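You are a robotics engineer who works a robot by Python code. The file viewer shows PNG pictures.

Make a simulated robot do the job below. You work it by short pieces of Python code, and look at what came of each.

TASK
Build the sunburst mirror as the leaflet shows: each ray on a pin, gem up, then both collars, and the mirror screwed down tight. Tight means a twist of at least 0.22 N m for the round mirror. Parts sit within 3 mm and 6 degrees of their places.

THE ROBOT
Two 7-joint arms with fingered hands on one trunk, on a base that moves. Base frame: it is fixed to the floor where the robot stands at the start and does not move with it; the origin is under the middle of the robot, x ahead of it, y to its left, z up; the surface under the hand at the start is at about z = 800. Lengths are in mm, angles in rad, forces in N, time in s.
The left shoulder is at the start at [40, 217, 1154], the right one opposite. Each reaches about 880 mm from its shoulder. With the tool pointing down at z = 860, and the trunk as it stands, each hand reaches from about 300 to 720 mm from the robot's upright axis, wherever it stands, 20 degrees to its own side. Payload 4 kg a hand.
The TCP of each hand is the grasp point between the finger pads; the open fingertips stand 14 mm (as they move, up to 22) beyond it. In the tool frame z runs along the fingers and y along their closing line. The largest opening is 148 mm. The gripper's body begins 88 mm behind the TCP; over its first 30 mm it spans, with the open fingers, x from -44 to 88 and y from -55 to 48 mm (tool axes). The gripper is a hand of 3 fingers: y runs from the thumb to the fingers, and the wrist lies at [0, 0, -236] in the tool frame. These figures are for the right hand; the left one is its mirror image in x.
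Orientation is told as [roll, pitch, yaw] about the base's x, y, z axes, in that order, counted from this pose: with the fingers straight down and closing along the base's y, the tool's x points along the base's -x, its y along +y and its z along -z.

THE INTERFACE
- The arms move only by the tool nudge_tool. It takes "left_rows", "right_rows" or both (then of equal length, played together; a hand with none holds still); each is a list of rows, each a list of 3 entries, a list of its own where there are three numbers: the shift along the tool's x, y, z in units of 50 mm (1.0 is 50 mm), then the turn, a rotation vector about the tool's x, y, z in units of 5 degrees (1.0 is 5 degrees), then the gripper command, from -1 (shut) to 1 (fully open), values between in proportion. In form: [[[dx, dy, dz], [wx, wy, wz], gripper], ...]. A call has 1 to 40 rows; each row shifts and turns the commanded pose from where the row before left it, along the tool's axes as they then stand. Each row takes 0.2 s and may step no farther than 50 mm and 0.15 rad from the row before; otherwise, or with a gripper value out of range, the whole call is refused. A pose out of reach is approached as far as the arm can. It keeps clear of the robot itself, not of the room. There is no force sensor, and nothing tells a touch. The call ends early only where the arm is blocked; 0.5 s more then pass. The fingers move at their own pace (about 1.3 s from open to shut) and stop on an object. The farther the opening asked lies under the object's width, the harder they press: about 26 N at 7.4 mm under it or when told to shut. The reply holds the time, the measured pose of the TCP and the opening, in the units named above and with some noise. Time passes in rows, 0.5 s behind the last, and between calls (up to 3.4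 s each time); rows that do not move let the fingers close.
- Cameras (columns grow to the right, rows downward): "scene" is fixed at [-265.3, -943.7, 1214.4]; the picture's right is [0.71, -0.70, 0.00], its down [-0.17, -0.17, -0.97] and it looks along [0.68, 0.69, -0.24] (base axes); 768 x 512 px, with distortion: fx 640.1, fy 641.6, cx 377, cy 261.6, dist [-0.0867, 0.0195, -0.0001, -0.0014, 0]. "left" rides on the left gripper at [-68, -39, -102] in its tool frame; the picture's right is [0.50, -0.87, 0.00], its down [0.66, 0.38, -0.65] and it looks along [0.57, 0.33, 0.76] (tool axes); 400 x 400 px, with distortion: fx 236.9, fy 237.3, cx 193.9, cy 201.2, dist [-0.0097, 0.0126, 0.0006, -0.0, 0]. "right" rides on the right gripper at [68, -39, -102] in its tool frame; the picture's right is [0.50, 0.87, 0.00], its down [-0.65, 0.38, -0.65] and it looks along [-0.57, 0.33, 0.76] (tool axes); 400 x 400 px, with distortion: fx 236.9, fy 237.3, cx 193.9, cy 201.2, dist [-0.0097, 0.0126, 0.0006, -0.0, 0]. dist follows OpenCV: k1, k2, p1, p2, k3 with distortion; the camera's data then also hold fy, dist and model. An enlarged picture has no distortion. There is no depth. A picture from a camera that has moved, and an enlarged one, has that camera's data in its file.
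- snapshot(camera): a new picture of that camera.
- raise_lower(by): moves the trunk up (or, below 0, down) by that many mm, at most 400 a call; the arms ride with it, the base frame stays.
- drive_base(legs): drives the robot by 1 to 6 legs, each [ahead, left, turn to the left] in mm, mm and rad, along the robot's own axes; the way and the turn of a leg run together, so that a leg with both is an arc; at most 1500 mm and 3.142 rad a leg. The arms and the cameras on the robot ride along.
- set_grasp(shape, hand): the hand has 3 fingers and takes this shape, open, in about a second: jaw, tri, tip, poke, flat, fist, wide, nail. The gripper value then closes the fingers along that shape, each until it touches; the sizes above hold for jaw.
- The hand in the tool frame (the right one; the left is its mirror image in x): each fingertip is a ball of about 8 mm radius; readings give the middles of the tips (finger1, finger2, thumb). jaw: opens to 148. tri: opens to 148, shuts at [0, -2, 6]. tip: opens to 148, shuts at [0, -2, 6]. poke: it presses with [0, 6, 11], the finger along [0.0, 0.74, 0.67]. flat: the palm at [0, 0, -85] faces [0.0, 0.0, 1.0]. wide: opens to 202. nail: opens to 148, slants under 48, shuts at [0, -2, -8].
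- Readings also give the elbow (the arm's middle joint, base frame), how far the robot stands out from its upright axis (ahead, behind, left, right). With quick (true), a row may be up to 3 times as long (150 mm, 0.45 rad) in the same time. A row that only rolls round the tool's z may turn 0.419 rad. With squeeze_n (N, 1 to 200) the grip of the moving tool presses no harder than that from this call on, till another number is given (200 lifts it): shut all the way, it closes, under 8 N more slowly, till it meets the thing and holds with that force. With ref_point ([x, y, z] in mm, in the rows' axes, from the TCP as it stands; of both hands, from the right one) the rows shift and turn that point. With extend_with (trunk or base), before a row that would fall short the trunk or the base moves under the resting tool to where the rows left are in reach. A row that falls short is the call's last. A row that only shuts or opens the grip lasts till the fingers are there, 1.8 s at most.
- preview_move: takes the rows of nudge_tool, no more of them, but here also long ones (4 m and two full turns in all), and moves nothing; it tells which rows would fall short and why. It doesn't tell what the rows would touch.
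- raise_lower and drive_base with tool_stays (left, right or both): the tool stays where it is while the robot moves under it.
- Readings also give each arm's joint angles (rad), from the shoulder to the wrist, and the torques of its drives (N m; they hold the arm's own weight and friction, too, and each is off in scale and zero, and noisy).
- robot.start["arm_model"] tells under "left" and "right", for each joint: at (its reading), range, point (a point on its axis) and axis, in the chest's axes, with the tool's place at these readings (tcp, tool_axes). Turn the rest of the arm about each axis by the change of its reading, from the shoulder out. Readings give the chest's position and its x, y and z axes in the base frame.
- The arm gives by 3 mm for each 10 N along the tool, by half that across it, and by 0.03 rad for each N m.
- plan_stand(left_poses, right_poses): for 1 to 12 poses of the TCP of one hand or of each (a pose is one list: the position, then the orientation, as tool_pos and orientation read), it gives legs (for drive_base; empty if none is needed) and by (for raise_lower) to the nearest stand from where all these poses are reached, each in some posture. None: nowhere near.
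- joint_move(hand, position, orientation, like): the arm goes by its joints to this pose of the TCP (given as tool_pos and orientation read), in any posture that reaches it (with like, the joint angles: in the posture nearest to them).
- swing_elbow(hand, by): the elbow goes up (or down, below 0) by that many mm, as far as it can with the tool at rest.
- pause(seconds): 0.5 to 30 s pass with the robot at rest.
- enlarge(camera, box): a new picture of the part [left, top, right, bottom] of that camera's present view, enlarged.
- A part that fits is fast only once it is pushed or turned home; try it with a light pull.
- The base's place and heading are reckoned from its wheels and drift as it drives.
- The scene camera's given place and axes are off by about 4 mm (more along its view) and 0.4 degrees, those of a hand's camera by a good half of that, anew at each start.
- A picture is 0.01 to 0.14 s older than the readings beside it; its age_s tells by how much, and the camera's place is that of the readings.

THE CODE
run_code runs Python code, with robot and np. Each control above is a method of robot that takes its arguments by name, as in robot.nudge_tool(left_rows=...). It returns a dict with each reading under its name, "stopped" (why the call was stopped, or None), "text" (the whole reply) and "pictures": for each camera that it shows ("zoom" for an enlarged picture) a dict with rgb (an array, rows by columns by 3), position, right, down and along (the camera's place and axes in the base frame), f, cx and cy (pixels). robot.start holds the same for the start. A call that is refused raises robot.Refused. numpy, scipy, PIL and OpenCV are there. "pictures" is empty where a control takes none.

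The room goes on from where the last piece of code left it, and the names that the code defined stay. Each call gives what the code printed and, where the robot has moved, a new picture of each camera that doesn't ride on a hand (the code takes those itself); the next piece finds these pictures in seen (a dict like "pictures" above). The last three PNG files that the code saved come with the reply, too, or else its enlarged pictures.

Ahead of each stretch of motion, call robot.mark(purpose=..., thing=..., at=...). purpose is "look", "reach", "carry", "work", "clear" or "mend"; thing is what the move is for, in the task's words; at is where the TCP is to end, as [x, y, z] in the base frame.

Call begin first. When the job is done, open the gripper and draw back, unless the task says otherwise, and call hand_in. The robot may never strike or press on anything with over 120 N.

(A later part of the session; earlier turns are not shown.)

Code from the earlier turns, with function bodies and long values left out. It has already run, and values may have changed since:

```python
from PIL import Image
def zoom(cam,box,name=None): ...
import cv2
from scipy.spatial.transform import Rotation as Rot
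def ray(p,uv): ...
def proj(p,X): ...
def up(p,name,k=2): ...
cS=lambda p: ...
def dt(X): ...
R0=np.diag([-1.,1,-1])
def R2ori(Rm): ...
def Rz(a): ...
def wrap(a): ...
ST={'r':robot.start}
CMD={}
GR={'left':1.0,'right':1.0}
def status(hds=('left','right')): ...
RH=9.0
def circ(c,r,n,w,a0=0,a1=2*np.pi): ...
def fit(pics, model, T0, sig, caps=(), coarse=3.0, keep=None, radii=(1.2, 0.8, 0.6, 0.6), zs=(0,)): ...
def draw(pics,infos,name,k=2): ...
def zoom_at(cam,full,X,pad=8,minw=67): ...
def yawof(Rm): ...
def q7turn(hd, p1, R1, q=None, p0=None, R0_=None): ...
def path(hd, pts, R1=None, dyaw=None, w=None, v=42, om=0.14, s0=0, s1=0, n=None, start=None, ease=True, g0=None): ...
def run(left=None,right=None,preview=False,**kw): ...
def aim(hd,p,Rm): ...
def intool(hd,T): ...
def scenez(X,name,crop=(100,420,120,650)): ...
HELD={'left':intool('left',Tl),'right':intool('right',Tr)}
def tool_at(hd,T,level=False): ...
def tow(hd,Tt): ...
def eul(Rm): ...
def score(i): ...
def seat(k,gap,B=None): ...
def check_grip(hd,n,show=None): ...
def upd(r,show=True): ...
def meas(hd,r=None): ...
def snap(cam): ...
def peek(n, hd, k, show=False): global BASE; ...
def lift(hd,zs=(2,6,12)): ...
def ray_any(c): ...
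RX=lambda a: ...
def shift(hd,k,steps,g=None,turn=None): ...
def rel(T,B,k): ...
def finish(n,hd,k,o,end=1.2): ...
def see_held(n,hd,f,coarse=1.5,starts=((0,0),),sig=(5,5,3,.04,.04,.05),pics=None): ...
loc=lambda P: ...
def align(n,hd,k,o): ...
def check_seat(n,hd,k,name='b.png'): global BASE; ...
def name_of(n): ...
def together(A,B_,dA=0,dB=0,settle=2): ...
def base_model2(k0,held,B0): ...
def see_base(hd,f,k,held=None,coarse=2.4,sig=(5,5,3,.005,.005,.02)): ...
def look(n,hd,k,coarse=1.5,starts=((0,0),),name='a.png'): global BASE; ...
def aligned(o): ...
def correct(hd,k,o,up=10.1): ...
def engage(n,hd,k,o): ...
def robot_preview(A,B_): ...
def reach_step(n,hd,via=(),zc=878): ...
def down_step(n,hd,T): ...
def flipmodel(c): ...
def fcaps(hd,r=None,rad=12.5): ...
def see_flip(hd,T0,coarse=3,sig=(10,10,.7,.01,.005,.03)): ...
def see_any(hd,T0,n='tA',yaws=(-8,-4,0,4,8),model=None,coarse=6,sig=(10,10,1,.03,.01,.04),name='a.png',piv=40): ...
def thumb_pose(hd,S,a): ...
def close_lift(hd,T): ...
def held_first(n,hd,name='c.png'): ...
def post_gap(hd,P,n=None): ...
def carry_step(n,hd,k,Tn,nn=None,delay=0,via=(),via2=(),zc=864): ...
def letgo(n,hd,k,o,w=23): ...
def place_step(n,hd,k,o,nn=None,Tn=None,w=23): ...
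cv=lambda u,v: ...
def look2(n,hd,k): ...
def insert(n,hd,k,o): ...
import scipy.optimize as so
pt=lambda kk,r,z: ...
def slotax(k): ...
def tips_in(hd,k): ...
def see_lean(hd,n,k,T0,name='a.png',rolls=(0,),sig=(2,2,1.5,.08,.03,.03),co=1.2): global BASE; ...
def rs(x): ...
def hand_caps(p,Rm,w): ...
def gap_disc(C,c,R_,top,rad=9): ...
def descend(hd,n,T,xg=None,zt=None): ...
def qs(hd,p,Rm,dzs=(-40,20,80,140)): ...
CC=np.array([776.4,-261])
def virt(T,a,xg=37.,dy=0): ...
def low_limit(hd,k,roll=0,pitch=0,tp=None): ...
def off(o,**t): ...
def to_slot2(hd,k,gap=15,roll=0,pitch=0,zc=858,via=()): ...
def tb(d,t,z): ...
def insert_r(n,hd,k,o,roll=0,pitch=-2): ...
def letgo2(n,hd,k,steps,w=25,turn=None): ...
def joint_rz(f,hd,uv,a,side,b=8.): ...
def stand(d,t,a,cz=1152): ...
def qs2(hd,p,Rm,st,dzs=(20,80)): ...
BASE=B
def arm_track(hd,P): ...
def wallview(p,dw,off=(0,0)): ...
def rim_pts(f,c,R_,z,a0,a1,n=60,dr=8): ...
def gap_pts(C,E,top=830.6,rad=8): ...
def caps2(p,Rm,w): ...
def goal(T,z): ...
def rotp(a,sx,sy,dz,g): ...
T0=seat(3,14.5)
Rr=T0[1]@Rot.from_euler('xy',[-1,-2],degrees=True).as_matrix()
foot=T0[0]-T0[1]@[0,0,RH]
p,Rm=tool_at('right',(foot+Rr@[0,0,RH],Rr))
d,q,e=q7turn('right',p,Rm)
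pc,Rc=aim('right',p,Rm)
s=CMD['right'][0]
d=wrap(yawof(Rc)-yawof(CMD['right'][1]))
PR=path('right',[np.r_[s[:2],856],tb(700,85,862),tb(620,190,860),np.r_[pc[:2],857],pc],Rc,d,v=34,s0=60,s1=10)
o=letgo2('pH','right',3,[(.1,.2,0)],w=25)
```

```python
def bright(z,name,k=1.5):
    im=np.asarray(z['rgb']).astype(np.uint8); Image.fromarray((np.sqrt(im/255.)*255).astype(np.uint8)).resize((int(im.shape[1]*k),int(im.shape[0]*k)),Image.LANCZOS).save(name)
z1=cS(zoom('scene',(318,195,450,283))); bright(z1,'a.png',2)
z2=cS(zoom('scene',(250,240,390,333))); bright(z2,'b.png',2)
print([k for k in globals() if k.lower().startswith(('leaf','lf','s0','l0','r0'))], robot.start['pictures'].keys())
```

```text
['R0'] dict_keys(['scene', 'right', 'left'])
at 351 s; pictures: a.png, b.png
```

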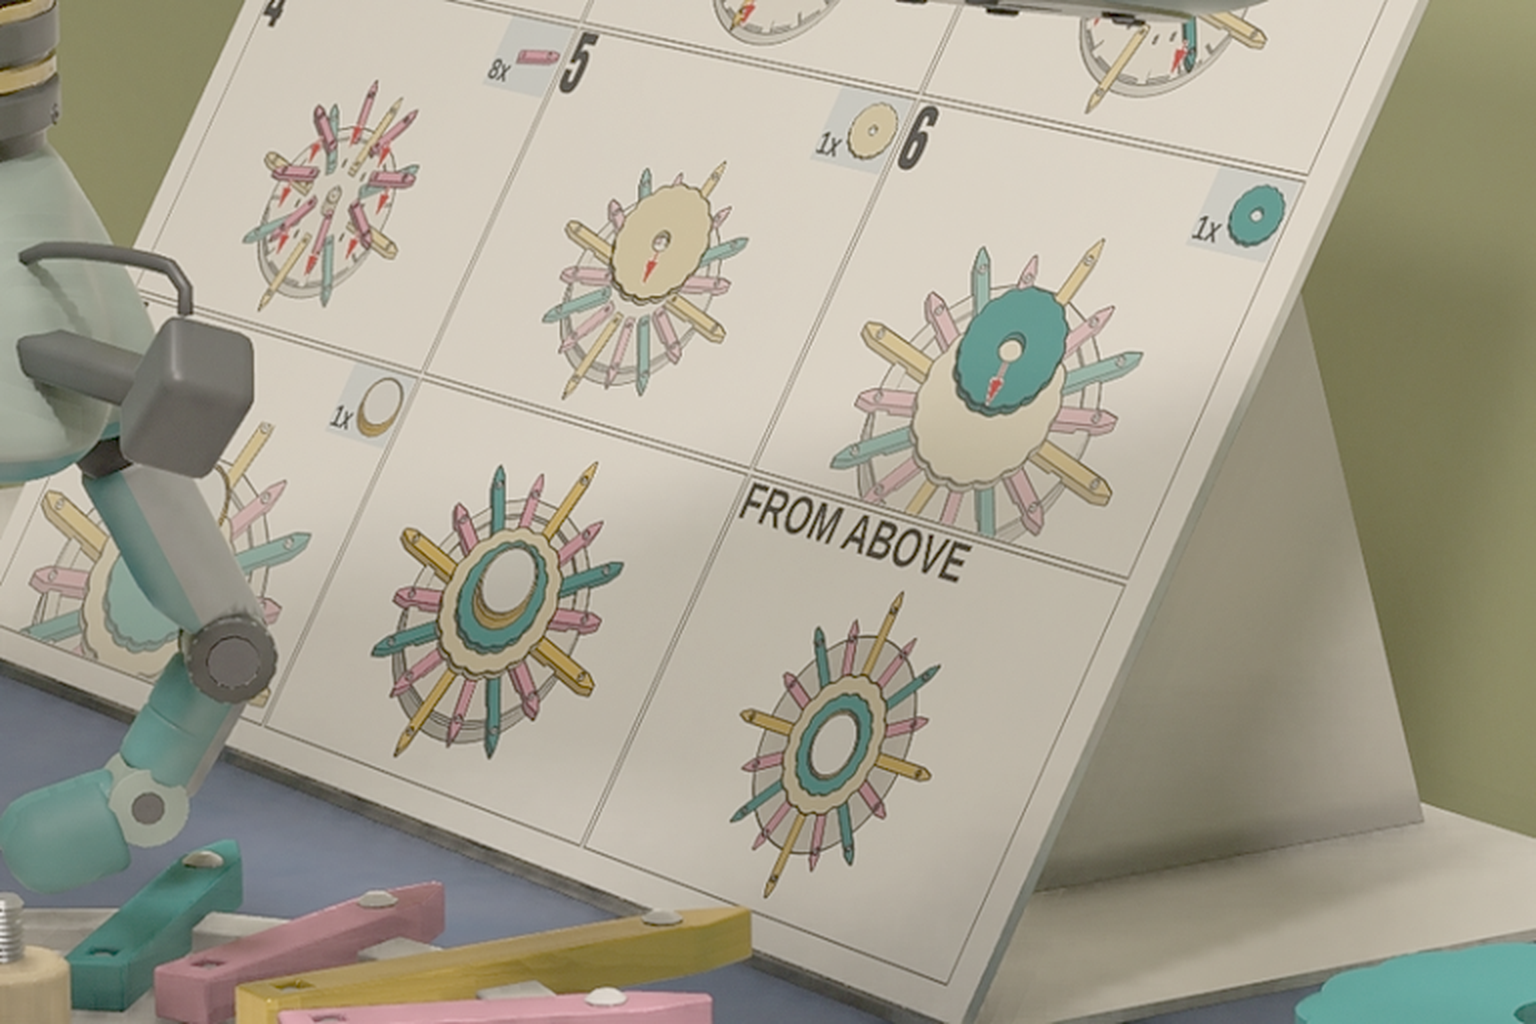

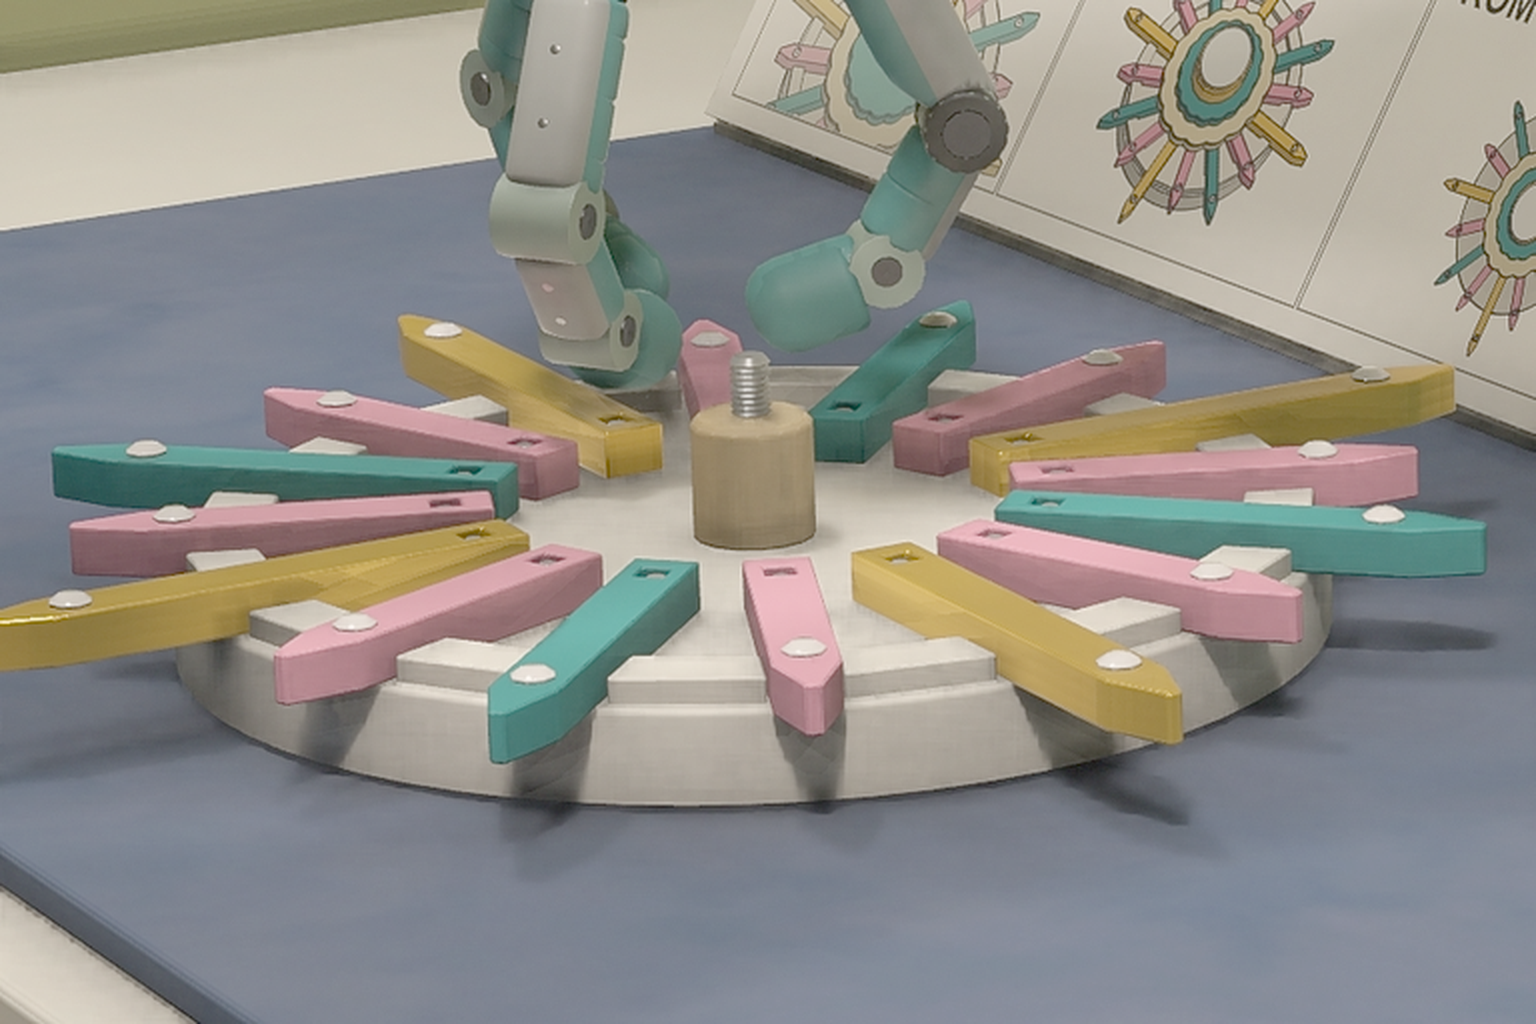

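```python
z3=zoom('scene',(338,215,466,300)); im3=np.asarray(z3['rgb']).astype(np.uint8)
acc=[np.asarray(zoom('scene',(338,215,466,300))['rgb']).astype(float) for _ in range(5)]; im3=np.mean(acc,0)
# corners of the last panel, picked in the former picture
z3c=cS(z3)
def conv(uv): o_,d_=ray(z1,np.array(uv)/2); return proj(z3c,(o_+d_*1500)[None])[0]
src=np.float32([conv(u) for u in((902,592),(931,775),(768,897),(741,714))]); R_=440
dst=np.float32([(500,500-R_),(500+R_,500),(500,500+R_),(500-R_,500)])
W=cv2.warpPerspective(im3,cv2.getPerspectiveTransform(src,dst),(1000,1000),flags=cv2.INTER_CUBIC)
Image.fromarray(np.clip(np.sqrt(np.clip(W,0,255)/255)*300-30,0,255).astype(np.uint8)).save('a.png')
# polar plot
PP=cv2.warpPolar(W.astype(np.float32),(330,1440),(500,500),330,cv2.INTER_CUBIC).transpose(1,0,2)
Image.fromarray(np.clip(np.sqrt(np.clip(PP,0,255)/255)*300-30,0,255).astype(np.uint8)).resize((1440,660)).save('b.png')
```

```text
at 351 s; pictures: a.png, b.png
```

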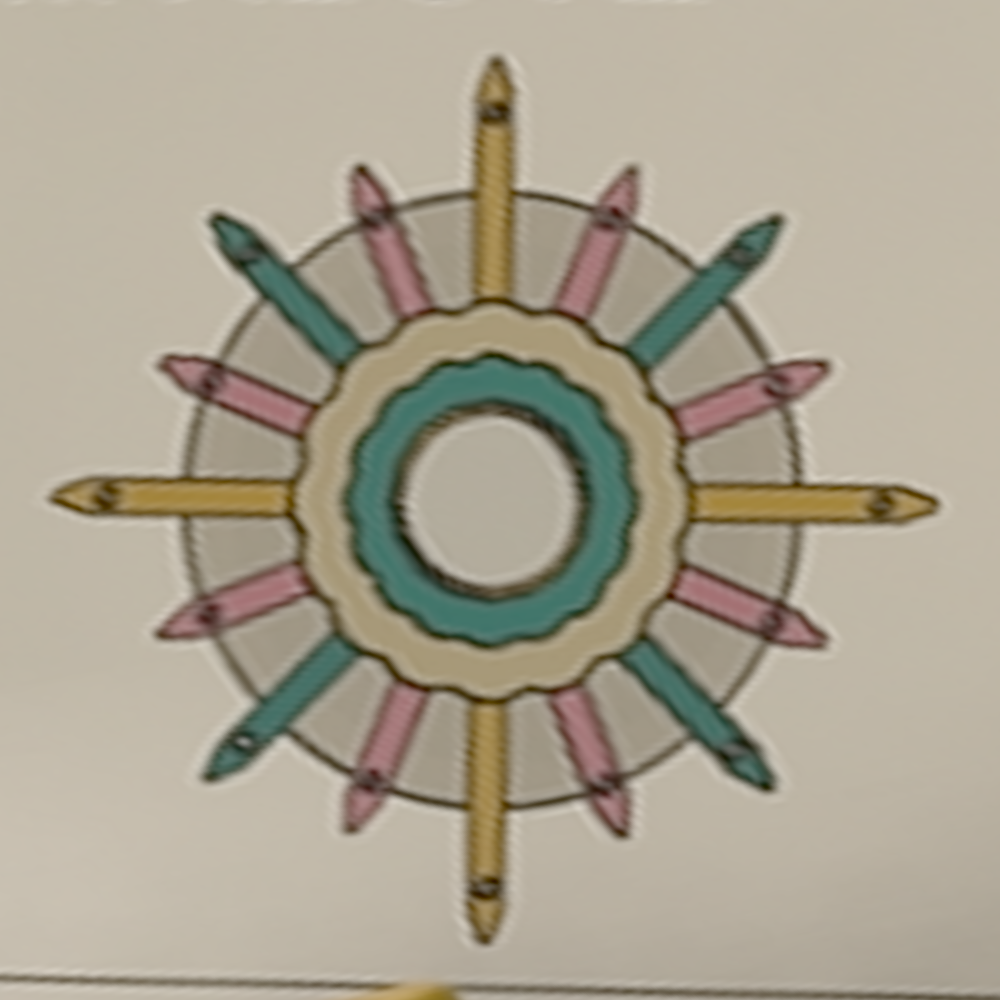

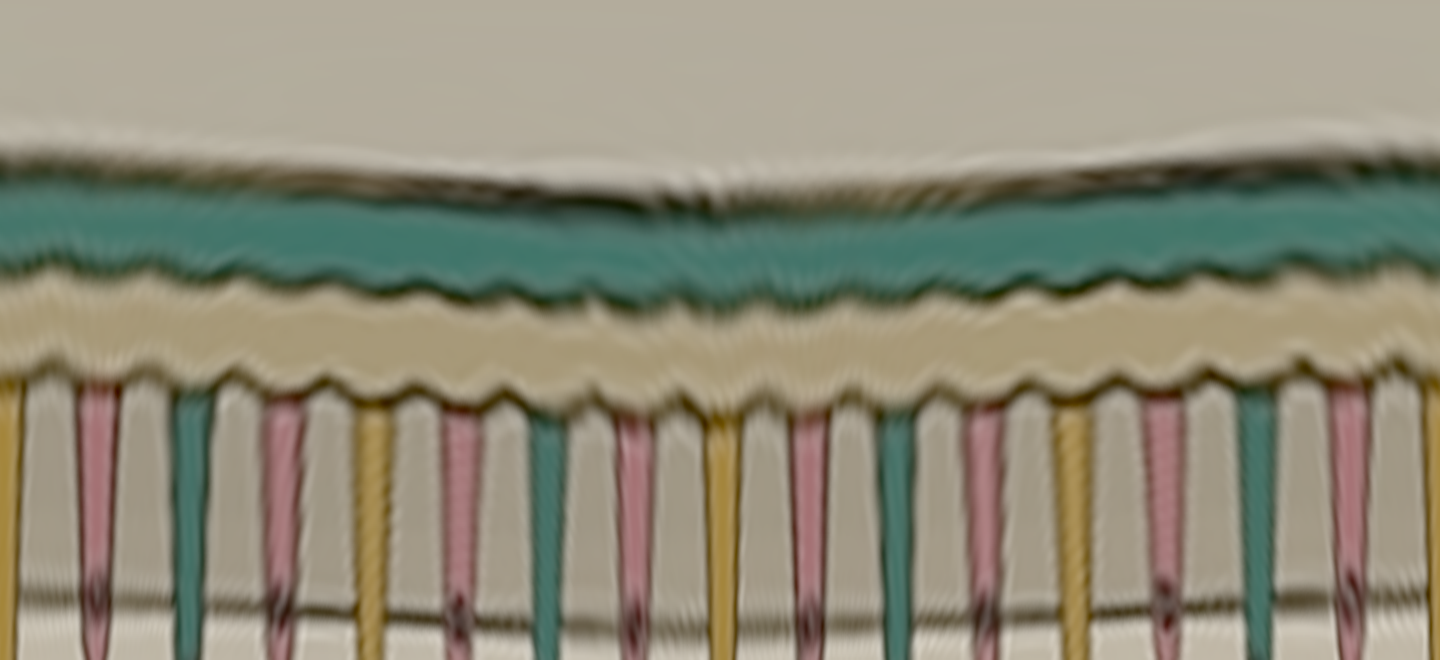

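```python
s=CMD['right'][0]; Rm=Rz(np.radians(56))@R0; p=np.r_[CC,878]; pc,Rc=aim('right',p,Rm)
PR=path('right',[np.r_[s[:2],882],tb(650,190,886),pc+[0,0,4],pc],Rc,v=42,s0=15); print(len(PR),post_gap('right',PR)); run(right=PR,preview=True)
robot.mark(purpose='reach',thing='cream collar',at=[*CC,833])
run(right=PR); r=upd(robot.set_grasp(shape='wide',hand='right')); GR['right']=1.0; status()
fR=snap('right'); up(fR,'a.png',2)
zs=scenez(np.array([np.r_[CC,860]+[x,y,z] for x in(-95,95) for y in(-95,95) for z in(-50,110)]),'b.png',crop=(0,512,0,768))
```

```text
15 20.249073642646746
preview 15 every row is in reach
right fingertips at the last pose, as now bent (base frame): [[758.0, -268.0, 887.0], [776.0, -241.0, 887.0], [793.0, -272.0, 887.0]]
left pos [446.2 506.8 895.4] ori [   0.06    0.17 -157.51] w 33.1 q [ 1.43  0.27 -1.4   1.44 -2.43  2.06  1.63] elb [  56.  602. 1108.]
    err [ 0.4  0.  -0.3] [0. 0. 0.] tips [[-22.1, 13.2, -8.2], [22.2, 13.1, -8.0], [-0.1, -25.0, -8.4]]
right pos [ 776.8 -260.6  881.9] ori [-0.17 -0.06 55.98] w 197.2 q [ 1.15  1.76 -1.4   1.28 -1.9   1.61  0.41] elb [ 554. -210. 1175.]
    err [ 1.25 -0.24  2.5 ] [-0.12 -0.13 -0.07] tips [[92.8, 53.4, -10.3], [-92.8, 53.1, -10.2], [-1.0, -108.5, -13.0]]
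t 355.0 base [88.3, 94.1, 0.783] chest [94.7, 97.3, 1152.4]
at 355 s; pictures: scene, a.png, b.png
```

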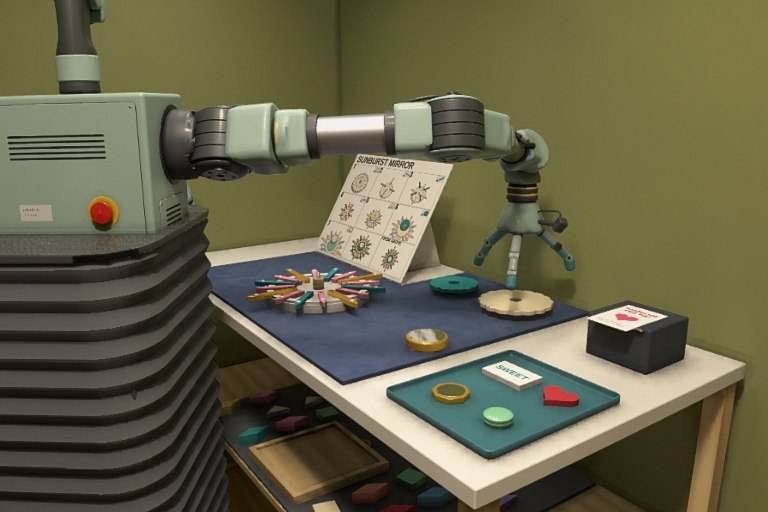

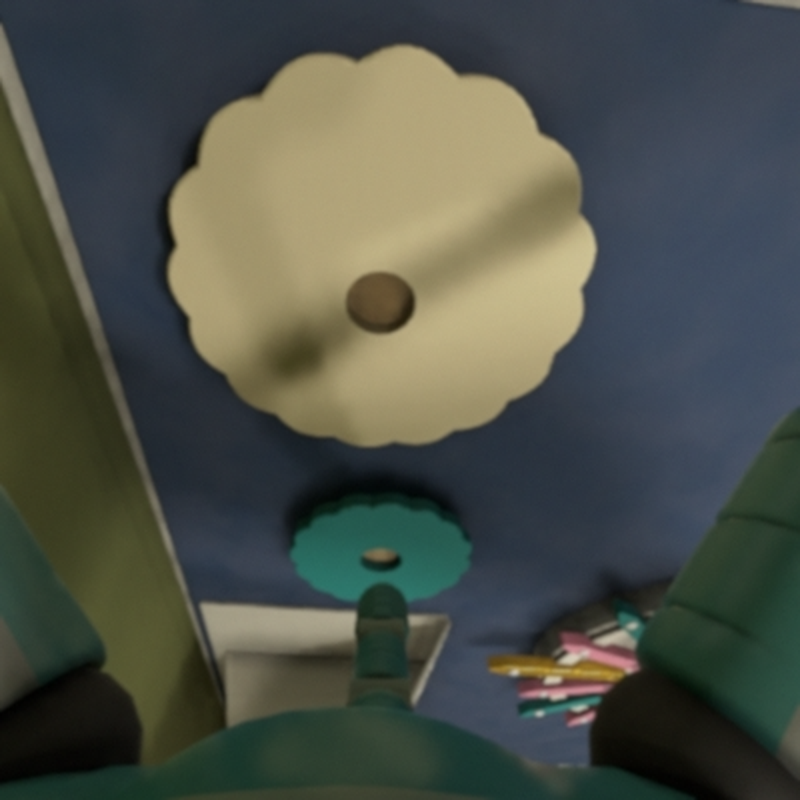

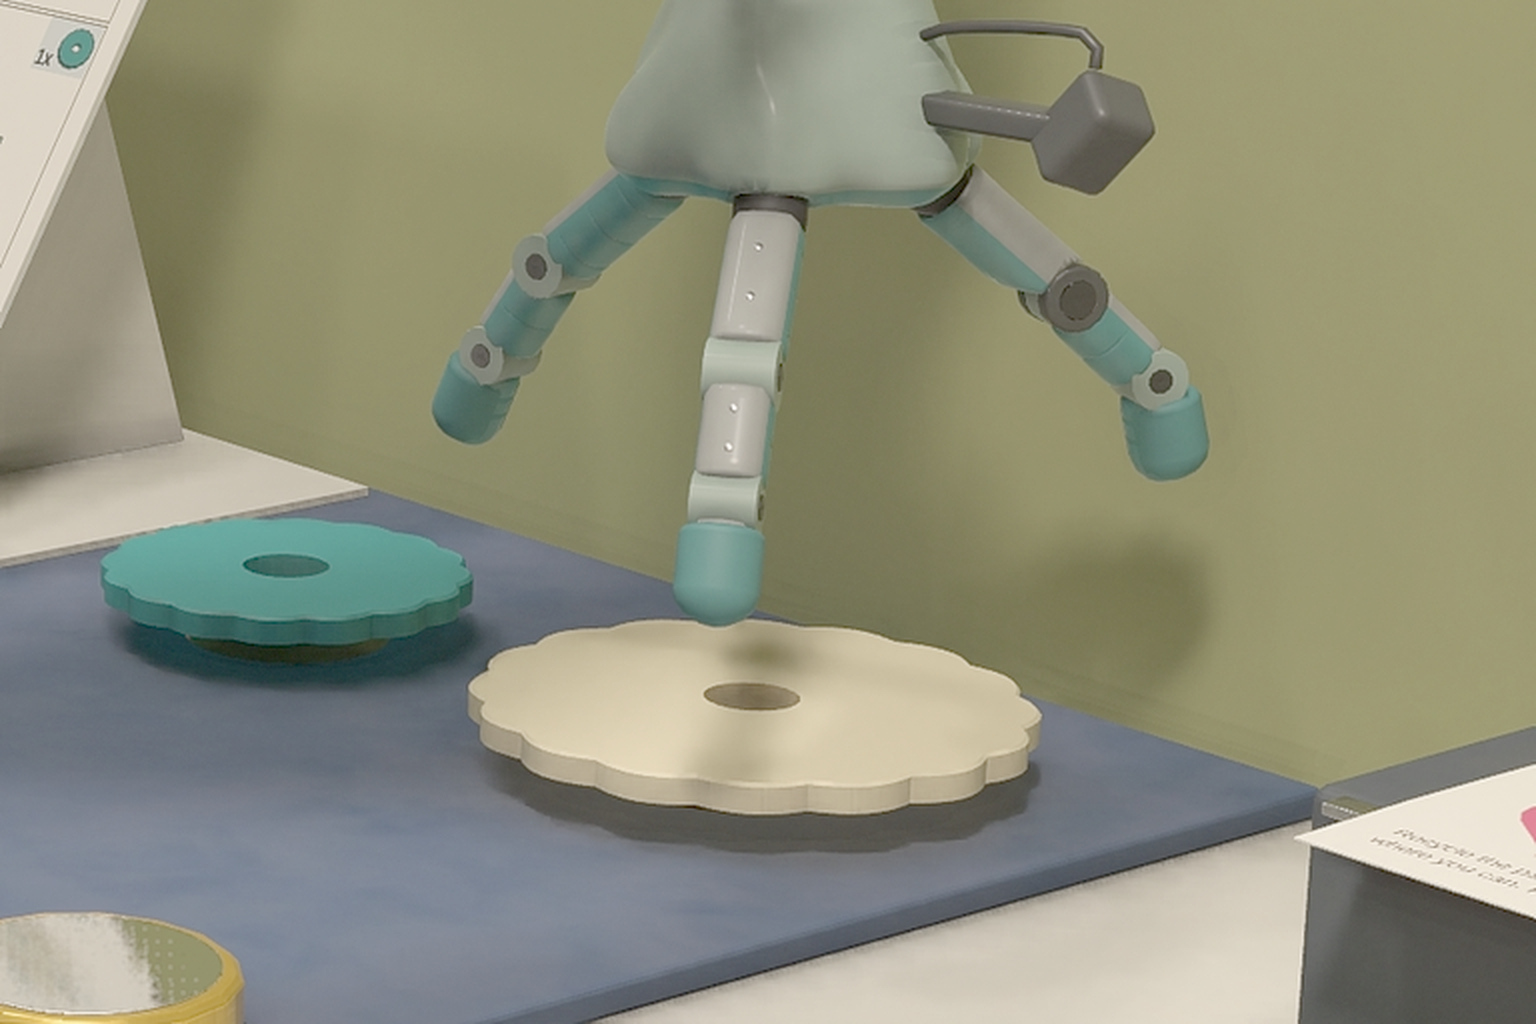

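```python
zc=zoom_at('right',fR,np.array([[CC[0]+x,CC[1]+y,830] for x in(-60,60) for y in(-60,60)]),pad=2)
def fit_lobes(f,c,R_,z,a0=0,a1=360,n=400,mask=None):
    for it in range(2):
        E=rim_pts(f,c,R_-2,z,a0,a1,n,7 if it==0 else 4.5); E=E[E[:,3]>.25*np.median(E[:,3])]
        if mask is not None: E=E[mask(E)]
        def prof(x,P):
            v=P[:,:2]-x[:2]; a=np.arctan2(v[:,1],v[:,0]); u=((a-x[4])/(np.pi/16)+1)%2-1
            return np.hypot(*v.T)-(x[2]-x[3]*u*u)
        best=min((so.least_squares(prof,[*c,R_,3.5,ph],args=(E,),loss='cauchy',f_scale=.3) for ph in np.radians([0,6,12,17])),key=lambda s:s.cost+1e3*(s.x[3]<0)); c=best.x[:2]
    x=best.x; print('centre',x[:2],'R %.2f depth %.2f lobe at %.2f deg'%(x[2],x[3],np.degrees(x[4])%22.5),'mad %.2f n %d'%(np.median(np.abs(best.fun)),len(E))); return x,E
x,E=fit_lobes(zc,CC,74,830.6); CRM=x
Eh=rim_pts(zoom_at('right',fR,np.array([[x[0]+a,x[1]+b,830] for a in(-16,16) for b in(-16,16)]),pad=2),x[:2],12.8,830.6,0,360,72,2.5)
s=so.least_squares(lambda q:np.hypot(*(Eh[:,:2]-q[:2]).T)-q[2],[*x[:2],12.8],loss='cauchy',f_scale=.2); print('hole',s.x)
# height from the scene picture: the hole's rim
ref=[(meas('right')[0]+meas('right')[1]@np.array(t),uv) for t,uv in zip(ST['r']['right_fingertips'],((720/2,585/2),(470/2,408/2),(1167/2,440/2)))]
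print([np.array(uv)-proj(zs,X[None])[0] for X,uv in ref]); print(np.array([752/2,696/2])-proj(zs,np.array([[*x[:2],830.6]]))[0], zs['f']/np.linalg.norm(np.r_[CC,830]-zs['position']))
```

```text
centre [ 779.68 -256.63] R 73.24 depth 3.63 lobe at 11.97 deg mad 0.08 n 383
hole [ 779.65 -255.87   12.52]
[array([8.12, 1.8 ]), array([8.24, 2.94]), array([9.56, 0.64])]
[6.53 4.82] 1.8390857229618676
at 355 s; pictures: 1817_zoom.png, 1818_zoom.png
```

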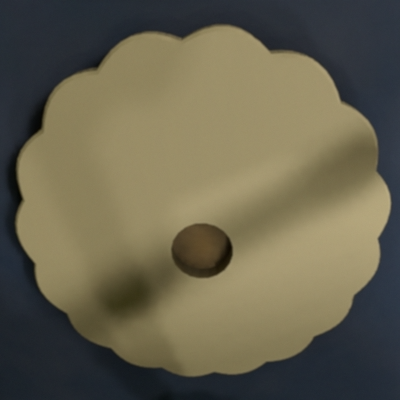

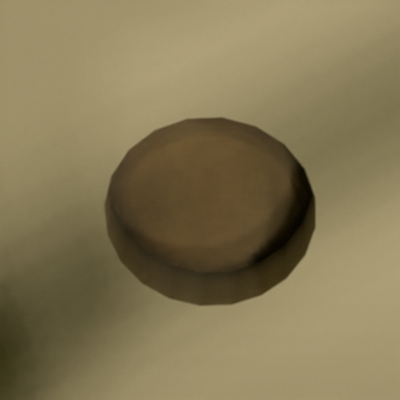

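```python
gw=lambda w:float(np.clip(w/101-1,-1,1))
x,E=fit_lobes(zc,CRM[:2],74,829.0); CRM=x
Rm=Rz(np.radians(57))@R0; p=np.r_[CRM[:2],833]-Rm@[0,-.5,0]; pc,Rc=aim('right',p,Rm)
P=path('right',[pc+[0,0,25],pc+[0,0,2]],Rc,v=16,s1=15); P=[(a,b,gw(164)) for a,b,_ in P]+[(pc,Rc,gw(164))]*2
robot.mark(purpose='reach',thing='cream collar',at=p.tolist())
run(right=P); status()
fR=snap('right'); up(fR,'a.png',2)
zs=scenez(np.array([np.r_[CC,850]+[x,y,z] for x in(-85,85) for y in(-85,85) for z in(-40,60)]),'b.png',crop=(0,512,0,768))
```

```text
centre [ 779.77 -255.76] R 74.03 depth 3.68 lobe at 11.96 deg mad 0.08 n 400
left pos [446.2 506.9 895.3] ori [   0.06    0.17 -157.51] w 33.1 q [ 1.43  0.27 -1.4   1.44 -2.43  2.06  1.63] elb [  56.  602. 1108.]
    err [ 0.4  0.1 -0.4] [0. 0. 0.] tips [[-22.1, 13.2, -8.2], [22.2, 13.1, -8.0], [-0.1, -25.0, -8.4]]
right pos [ 779.7 -253.3  832.6] ori [ 0.11  0.   57.01] w 160.0 q [ 1.11  1.71 -1.52  1.26 -1.78  1.42  0.46] elb [ 563. -194. 1164.]
    err [2.76 0.12 0.54] [-0.07 -0.07  0.03] tips [[77.3, 45.3, 1.8], [-78.7, 44.1, 1.9], [0.2, -90.4, 2.0]]
t 357.0 base [88.3, 94.1, 0.783] chest [94.8, 97.3, 1152.4]
at 357 s; pictures: scene, a.png, b.png
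```

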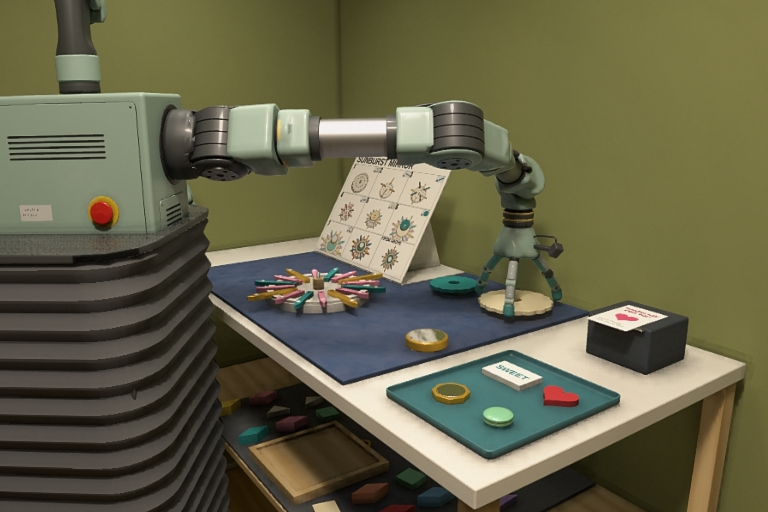

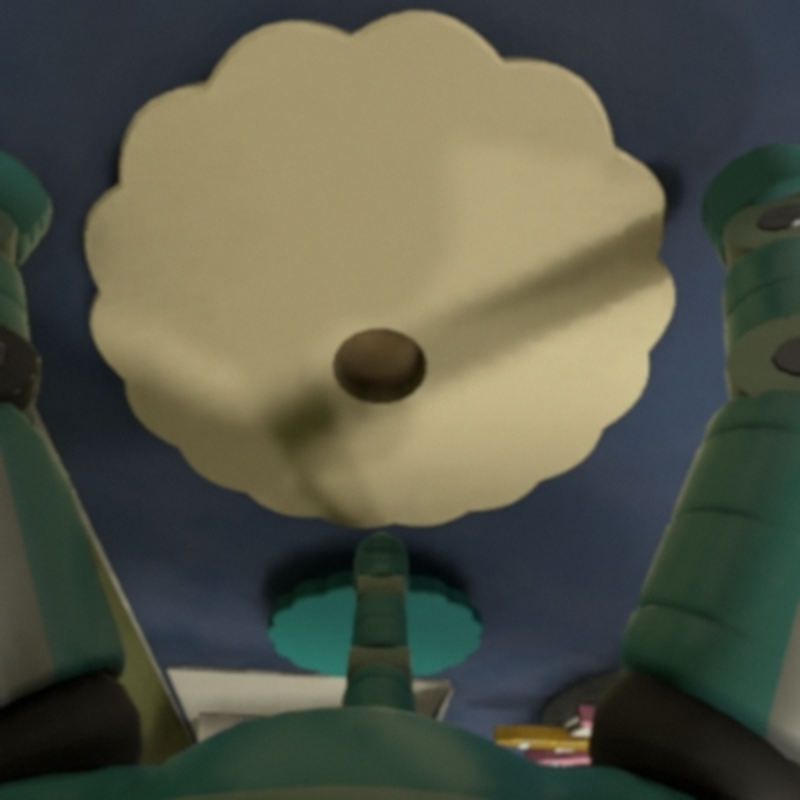

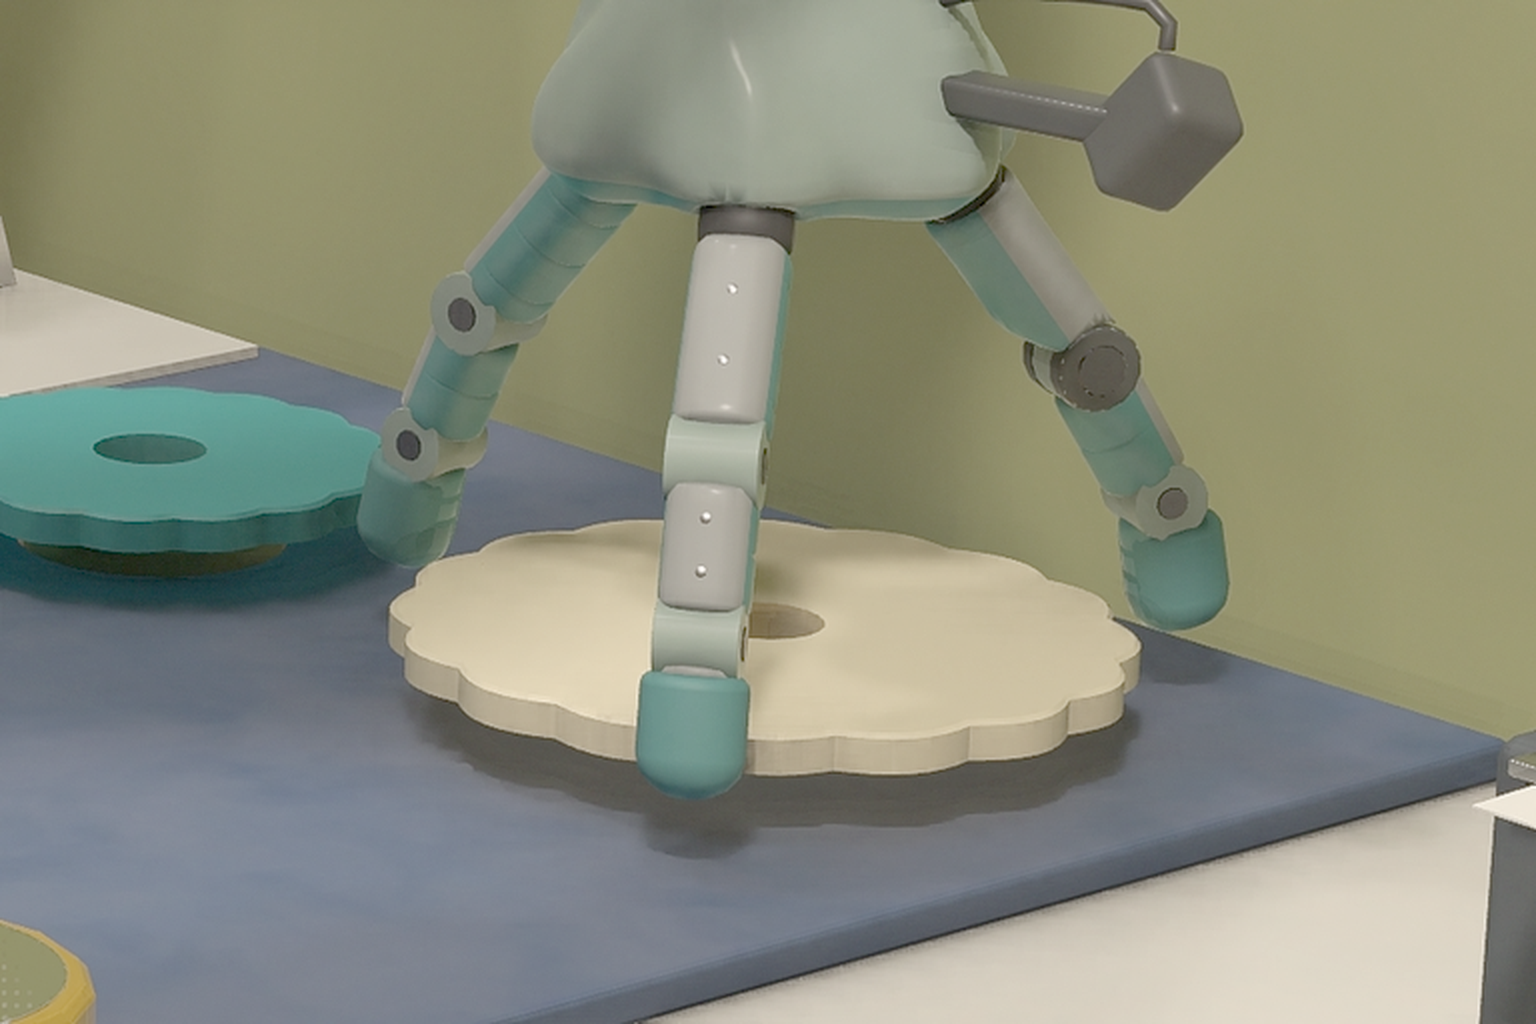

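```python
def collar_model(R_,dep,hole=12.65,H=8.):
    def f(cam):
        E=[]
        for j in range(16):
            for u in np.linspace(-.85,.85,9):
                a=(j+u/2)*np.pi/8; r=R_-dep*u*u; dr=-2*dep*u/(np.pi/16); er=np.array([np.cos(a),np.sin(a),0]); et=np.array([-np.sin(a),np.cos(a),0])
                P=r*er; Tn=r*et+dr*er; Tn/=np.linalg.norm(Tn); nr=np.array([Tn[1],-Tn[0],0]); v=(cam-P)@nr/cam[2]
                if v<-.02: E.append((P+[0,0,-.1],Tn,1.))
                elif v>.15: E.append((P+[0,0,-H],Tn,.6))
        E+=circ([0,0,-.1],hole,36,1.)
        return E
    return f
def see_collar(T0,R_,dep,coarse=3,sig=(6,6,4,.03,.03,.05),name='a.png',f=None):
    f=f or snap('right'); loc=lambda P:np.array(P,float)@T0[1].T+T0[0]
    pics=[zoom_at('right',f,loc([[R_*np.cos(a),R_*np.sin(a),0] for a in np.linspace(0,6.28,16)]),pad=4),zoom_at('right',f,loc([[x,y,0] for x in(-17,17) for y in(-17,17)]),pad=3)]
    T,i=fit(pics,collar_model(R_,dep),T0,sig,coarse=coarse,caps=fcaps('right'),radii=(1.5,1,.7,.5),zs=(-1.5,0,1.5) if coarse else (0,))
    t,Rh=intool('right',T); print('collar',T[0],eul(T[1]),'score %.2f mad %.2f'%(score(i),i['mad']),'in tool',t)
    if name: draw(pics,[i,i],name,1)
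    return T,f
TCr,f=see_collar((np.r_[CRM[:2],829],Rz(np.radians(11.96))),74.03,3.68)
t,Rh=intool('right',TCr); c=CMD['right']; d=c[1]@(t-[0,-.3,2.0]); print(d); assert np.abs(d).max()<5
pc=c[0]+d
robot.mark(purpose='reach',thing='cream collar',at=(meas('right')[0]+d).tolist())
run(right=[(pc,c[1],GR['right'])]*2+[(pc,c[1],-1)]*3+[(pc+[0,0,z],c[1],-1) for z in(1.5,4,9,16,24)],squeeze_n=14); status()
TCr,f=see_collar((TCr[0]+[0,0,24],TCr[1]),74.03,3.68); HELD['right']=intool('right',TCr)
zs=scenez(np.array([np.r_[CC,850]+[x,y,z] for x in(-85,85) for y in(-85,85) for z in(-40,60)]),'b.png',crop=(0,512,0,768))
```

```text
collar [ 779.69 -254.62  830.71] [11.98  0.24 -0.49] score 5.75 mad 0.12 in tool [ 0.31 -0.89  1.64]
[ 0.33 -0.58  0.36]
left pos [446.1 506.8 895.4] ori [   0.06    0.17 -157.51] w 33.1 q [ 1.43  0.27 -1.4   1.44 -2.43  2.06  1.63] elb [  56.  602. 1108.]
    err [ 0.3  0.  -0.3] [0. 0. 0.] tips [[-22.1, 13.2, -8.2], [22.2, 13.1, -8.0], [-0.1, -25.0, -8.4]]
right pos [ 780.1 -256.1  855.9] ori [ 0.11  0.   57.01] w 141.5 q [ 1.11  1.73 -1.45  1.27 -1.84  1.51  0.43] elb [ 559. -202. 1168.]
    err [ 2.83 -2.1  -0.52] [-0.07 -0.07  0.03] tips [[67.9, 39.1, 5.8], [-65.4, 37.6, 5.8], [-0.4, -78.9, 7.2]]
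t 360.4 base [88.3, 94.1, 0.783] chest [94.8, 97.2, 1152.4]
collar [ 782.16 -255.66  854.04] [11.81  0.36 -0.18] score 5.55 mad 0.11 in tool [-0.37 -1.2   2.42]
at 360 s; pictures: scene, a.png, b.png
```

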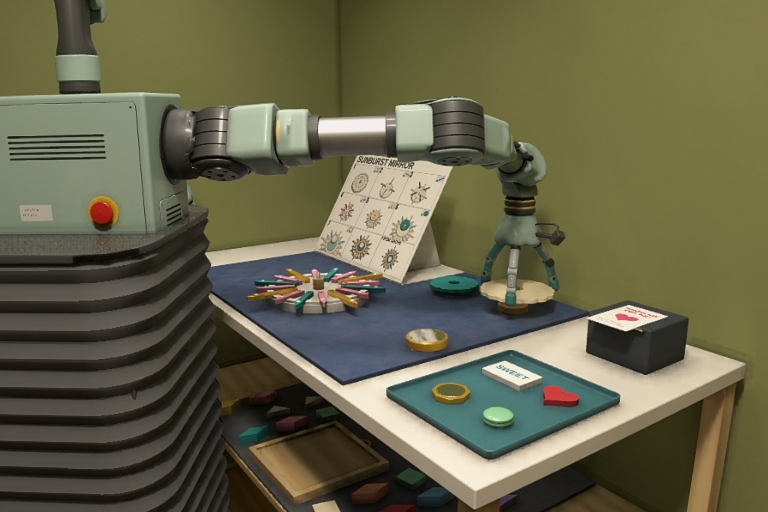

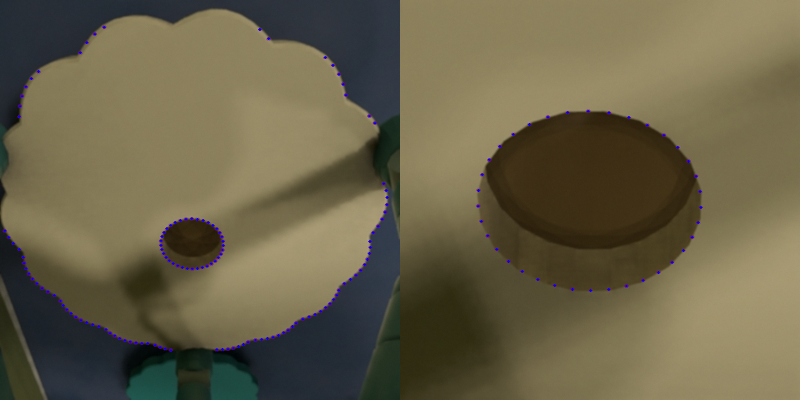

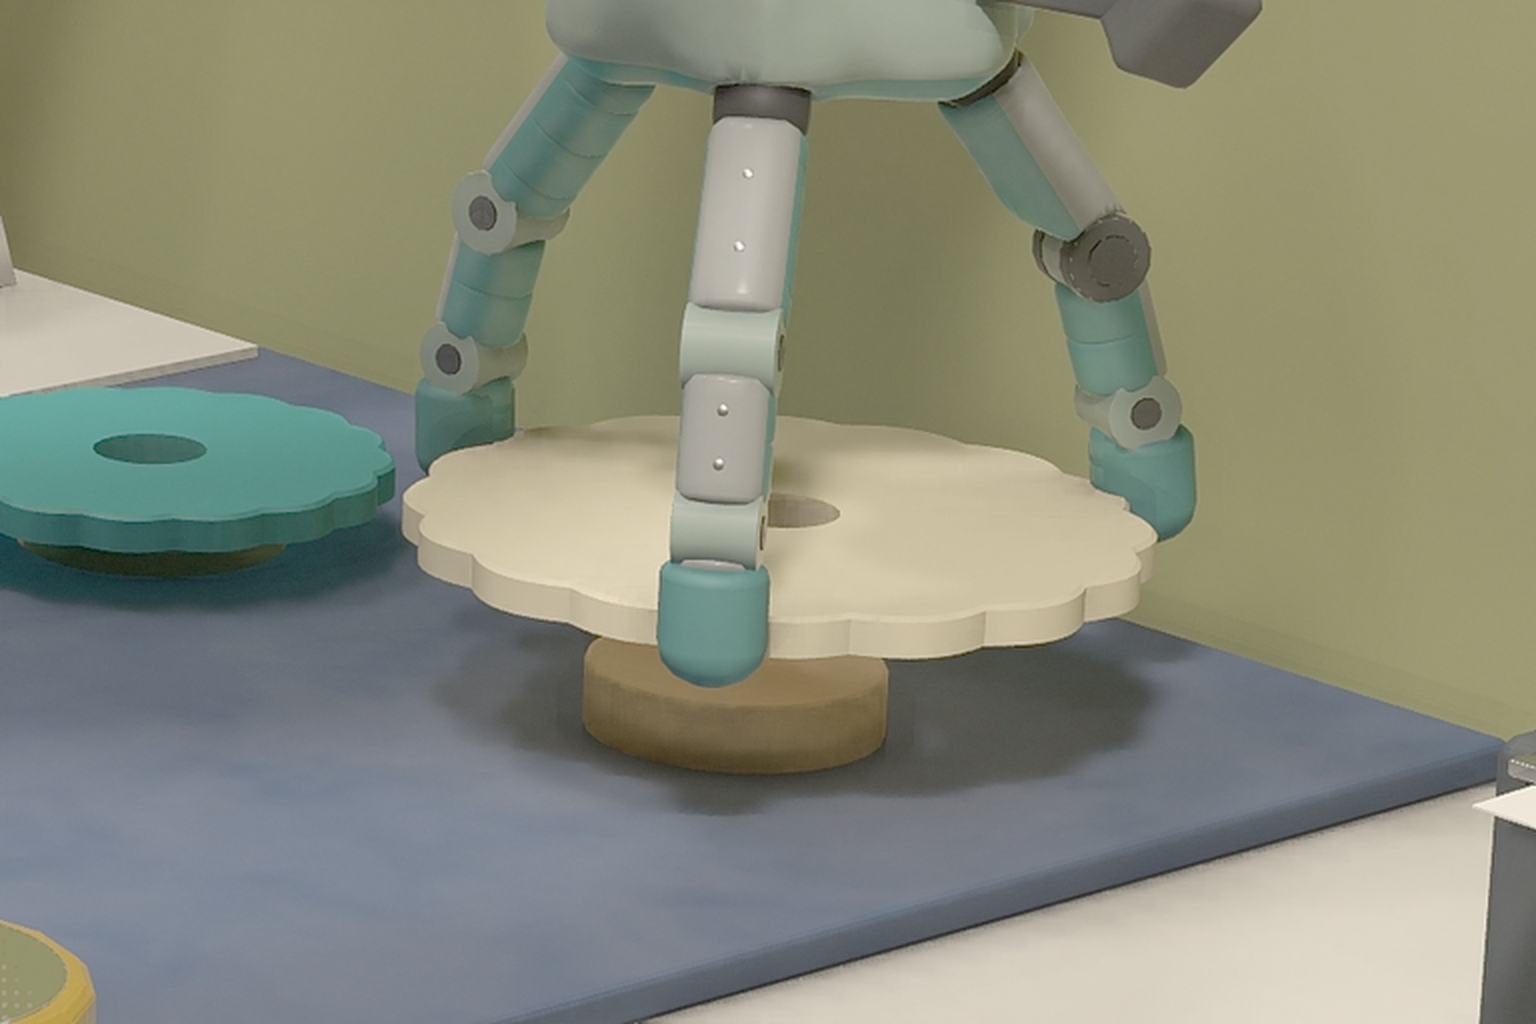

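```python
def collar_goal(bottom,B=None,Tc=None):
    B=B or BASE; t,Rh=HELD['right']; cur=tow('right',HELD['right']); a=yawof(B[1]); a+=np.round(wrap(yawof(cur[1])-a)/(np.pi/8))*np.pi/8
    return tool_at('right',(B[0]+[0,0,bottom+8],Rz(a)))
BASE=(np.array([561.,96.3,829.5]),Rz(np.radians(-11.5)))
p,Rm=collar_goal(42); pc,Rc=aim('right',p,Rm); s=CMD['right'][0]; print(p,np.degrees(R2ori(Rm)))
PR=path('right',[np.r_[s[:2],884],(s+pc)/2*[1,1,0]+[0,0,896],np.r_[pc[:2],895],pc],Rc,v=34,s0=20,s1=10); run(right=PR,preview=True); print([dt(x[0]).round(0).tolist() for x in PR])
robot.mark(purpose='carry',thing='cream collar',at=(p-[0,0,30]).tolist())
run(right=PR+[PR[-1]]); status()
TCr,f=see_collar(tow('right',HELD['right']),74.03,3.68,coarse=1.5); HELD['right']=intool('right',TCr); up(f,'b.png',2)
zs=scenez(np.array([BASE[0]+[x,y,z] for x in(-85,85) for y in(-85,85) for z in(0,70)]),'c.png',crop=(0,512,0,768))
```

```text
[559.79  96.65 881.91] [-0.06 -0.48 56.17]
preview 16 every row is in reach
right fingertips at the last pose, as now bent (base frame): [[486.0, 62.0, 875.0], [561.0, 172.0, 876.0], [622.0, 53.0, 874.0]]
[[812.0, -100.0, 867.0], [802.0, -90.0, 882.0], [781.0, -68.0, 887.0], [760.0, -45.0, 888.0], [738.0, -22.0, 890.0], [716.0, 1.0, 892.0], [695.0, 24.0, 894.0], [673.0, 47.0, 895.0], [652.0, 70.0, 896.0], [630.0, 93.0, 896.0], [609.0, 116.0, 896.0], [587.0, 139.0, 895.0], [565.0, 162.0, 895.0], [544.0, 185.0, 895.0], [529.0, 201.0, 892.0], [527.0, 203.0, 882.0]]
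left pos [446.2 506.6 895.4] ori [   0.06    0.17 -157.51] w 33.1 q [ 1.42  0.27 -1.4   1.44 -2.43  2.06  1.64] elb [  60.  599. 1110.]
    err [ 0.4 -0.2 -0.3] [0. 0. 0.] tips [[-22.1, 13.2, -8.2], [22.2, 13.1, -8.0], [-0.1, -25.0, -8.4]]
right pos [556.7  96.7 880.6] ori [ 0.11 -0.4  56.49] w 141.5 q [ 1.19  1.27 -1.28  2.37 -2.34  1.94  1.81] elb [ 625.  -64. 1119.]
    err [ 0.6  -1.27 -1.27] [0.01 0.03 0.33] tips [[67.9, 39.1, 5.8], [-65.4, 37.6, 5.8], [-0.4, -78.9, 7.2]]
t 364.1 base [88.3, 94.1, 0.783] chest [94.9, 96.9, 1157.1]
collar [558.64  96.75 879.62] [11.3   0.38  0.01] score 4.39 mad 0.10 in tool [-0.43 -1.02  2.56]
at 364 s; pictures: scene, a.png, b.png, c.png
```

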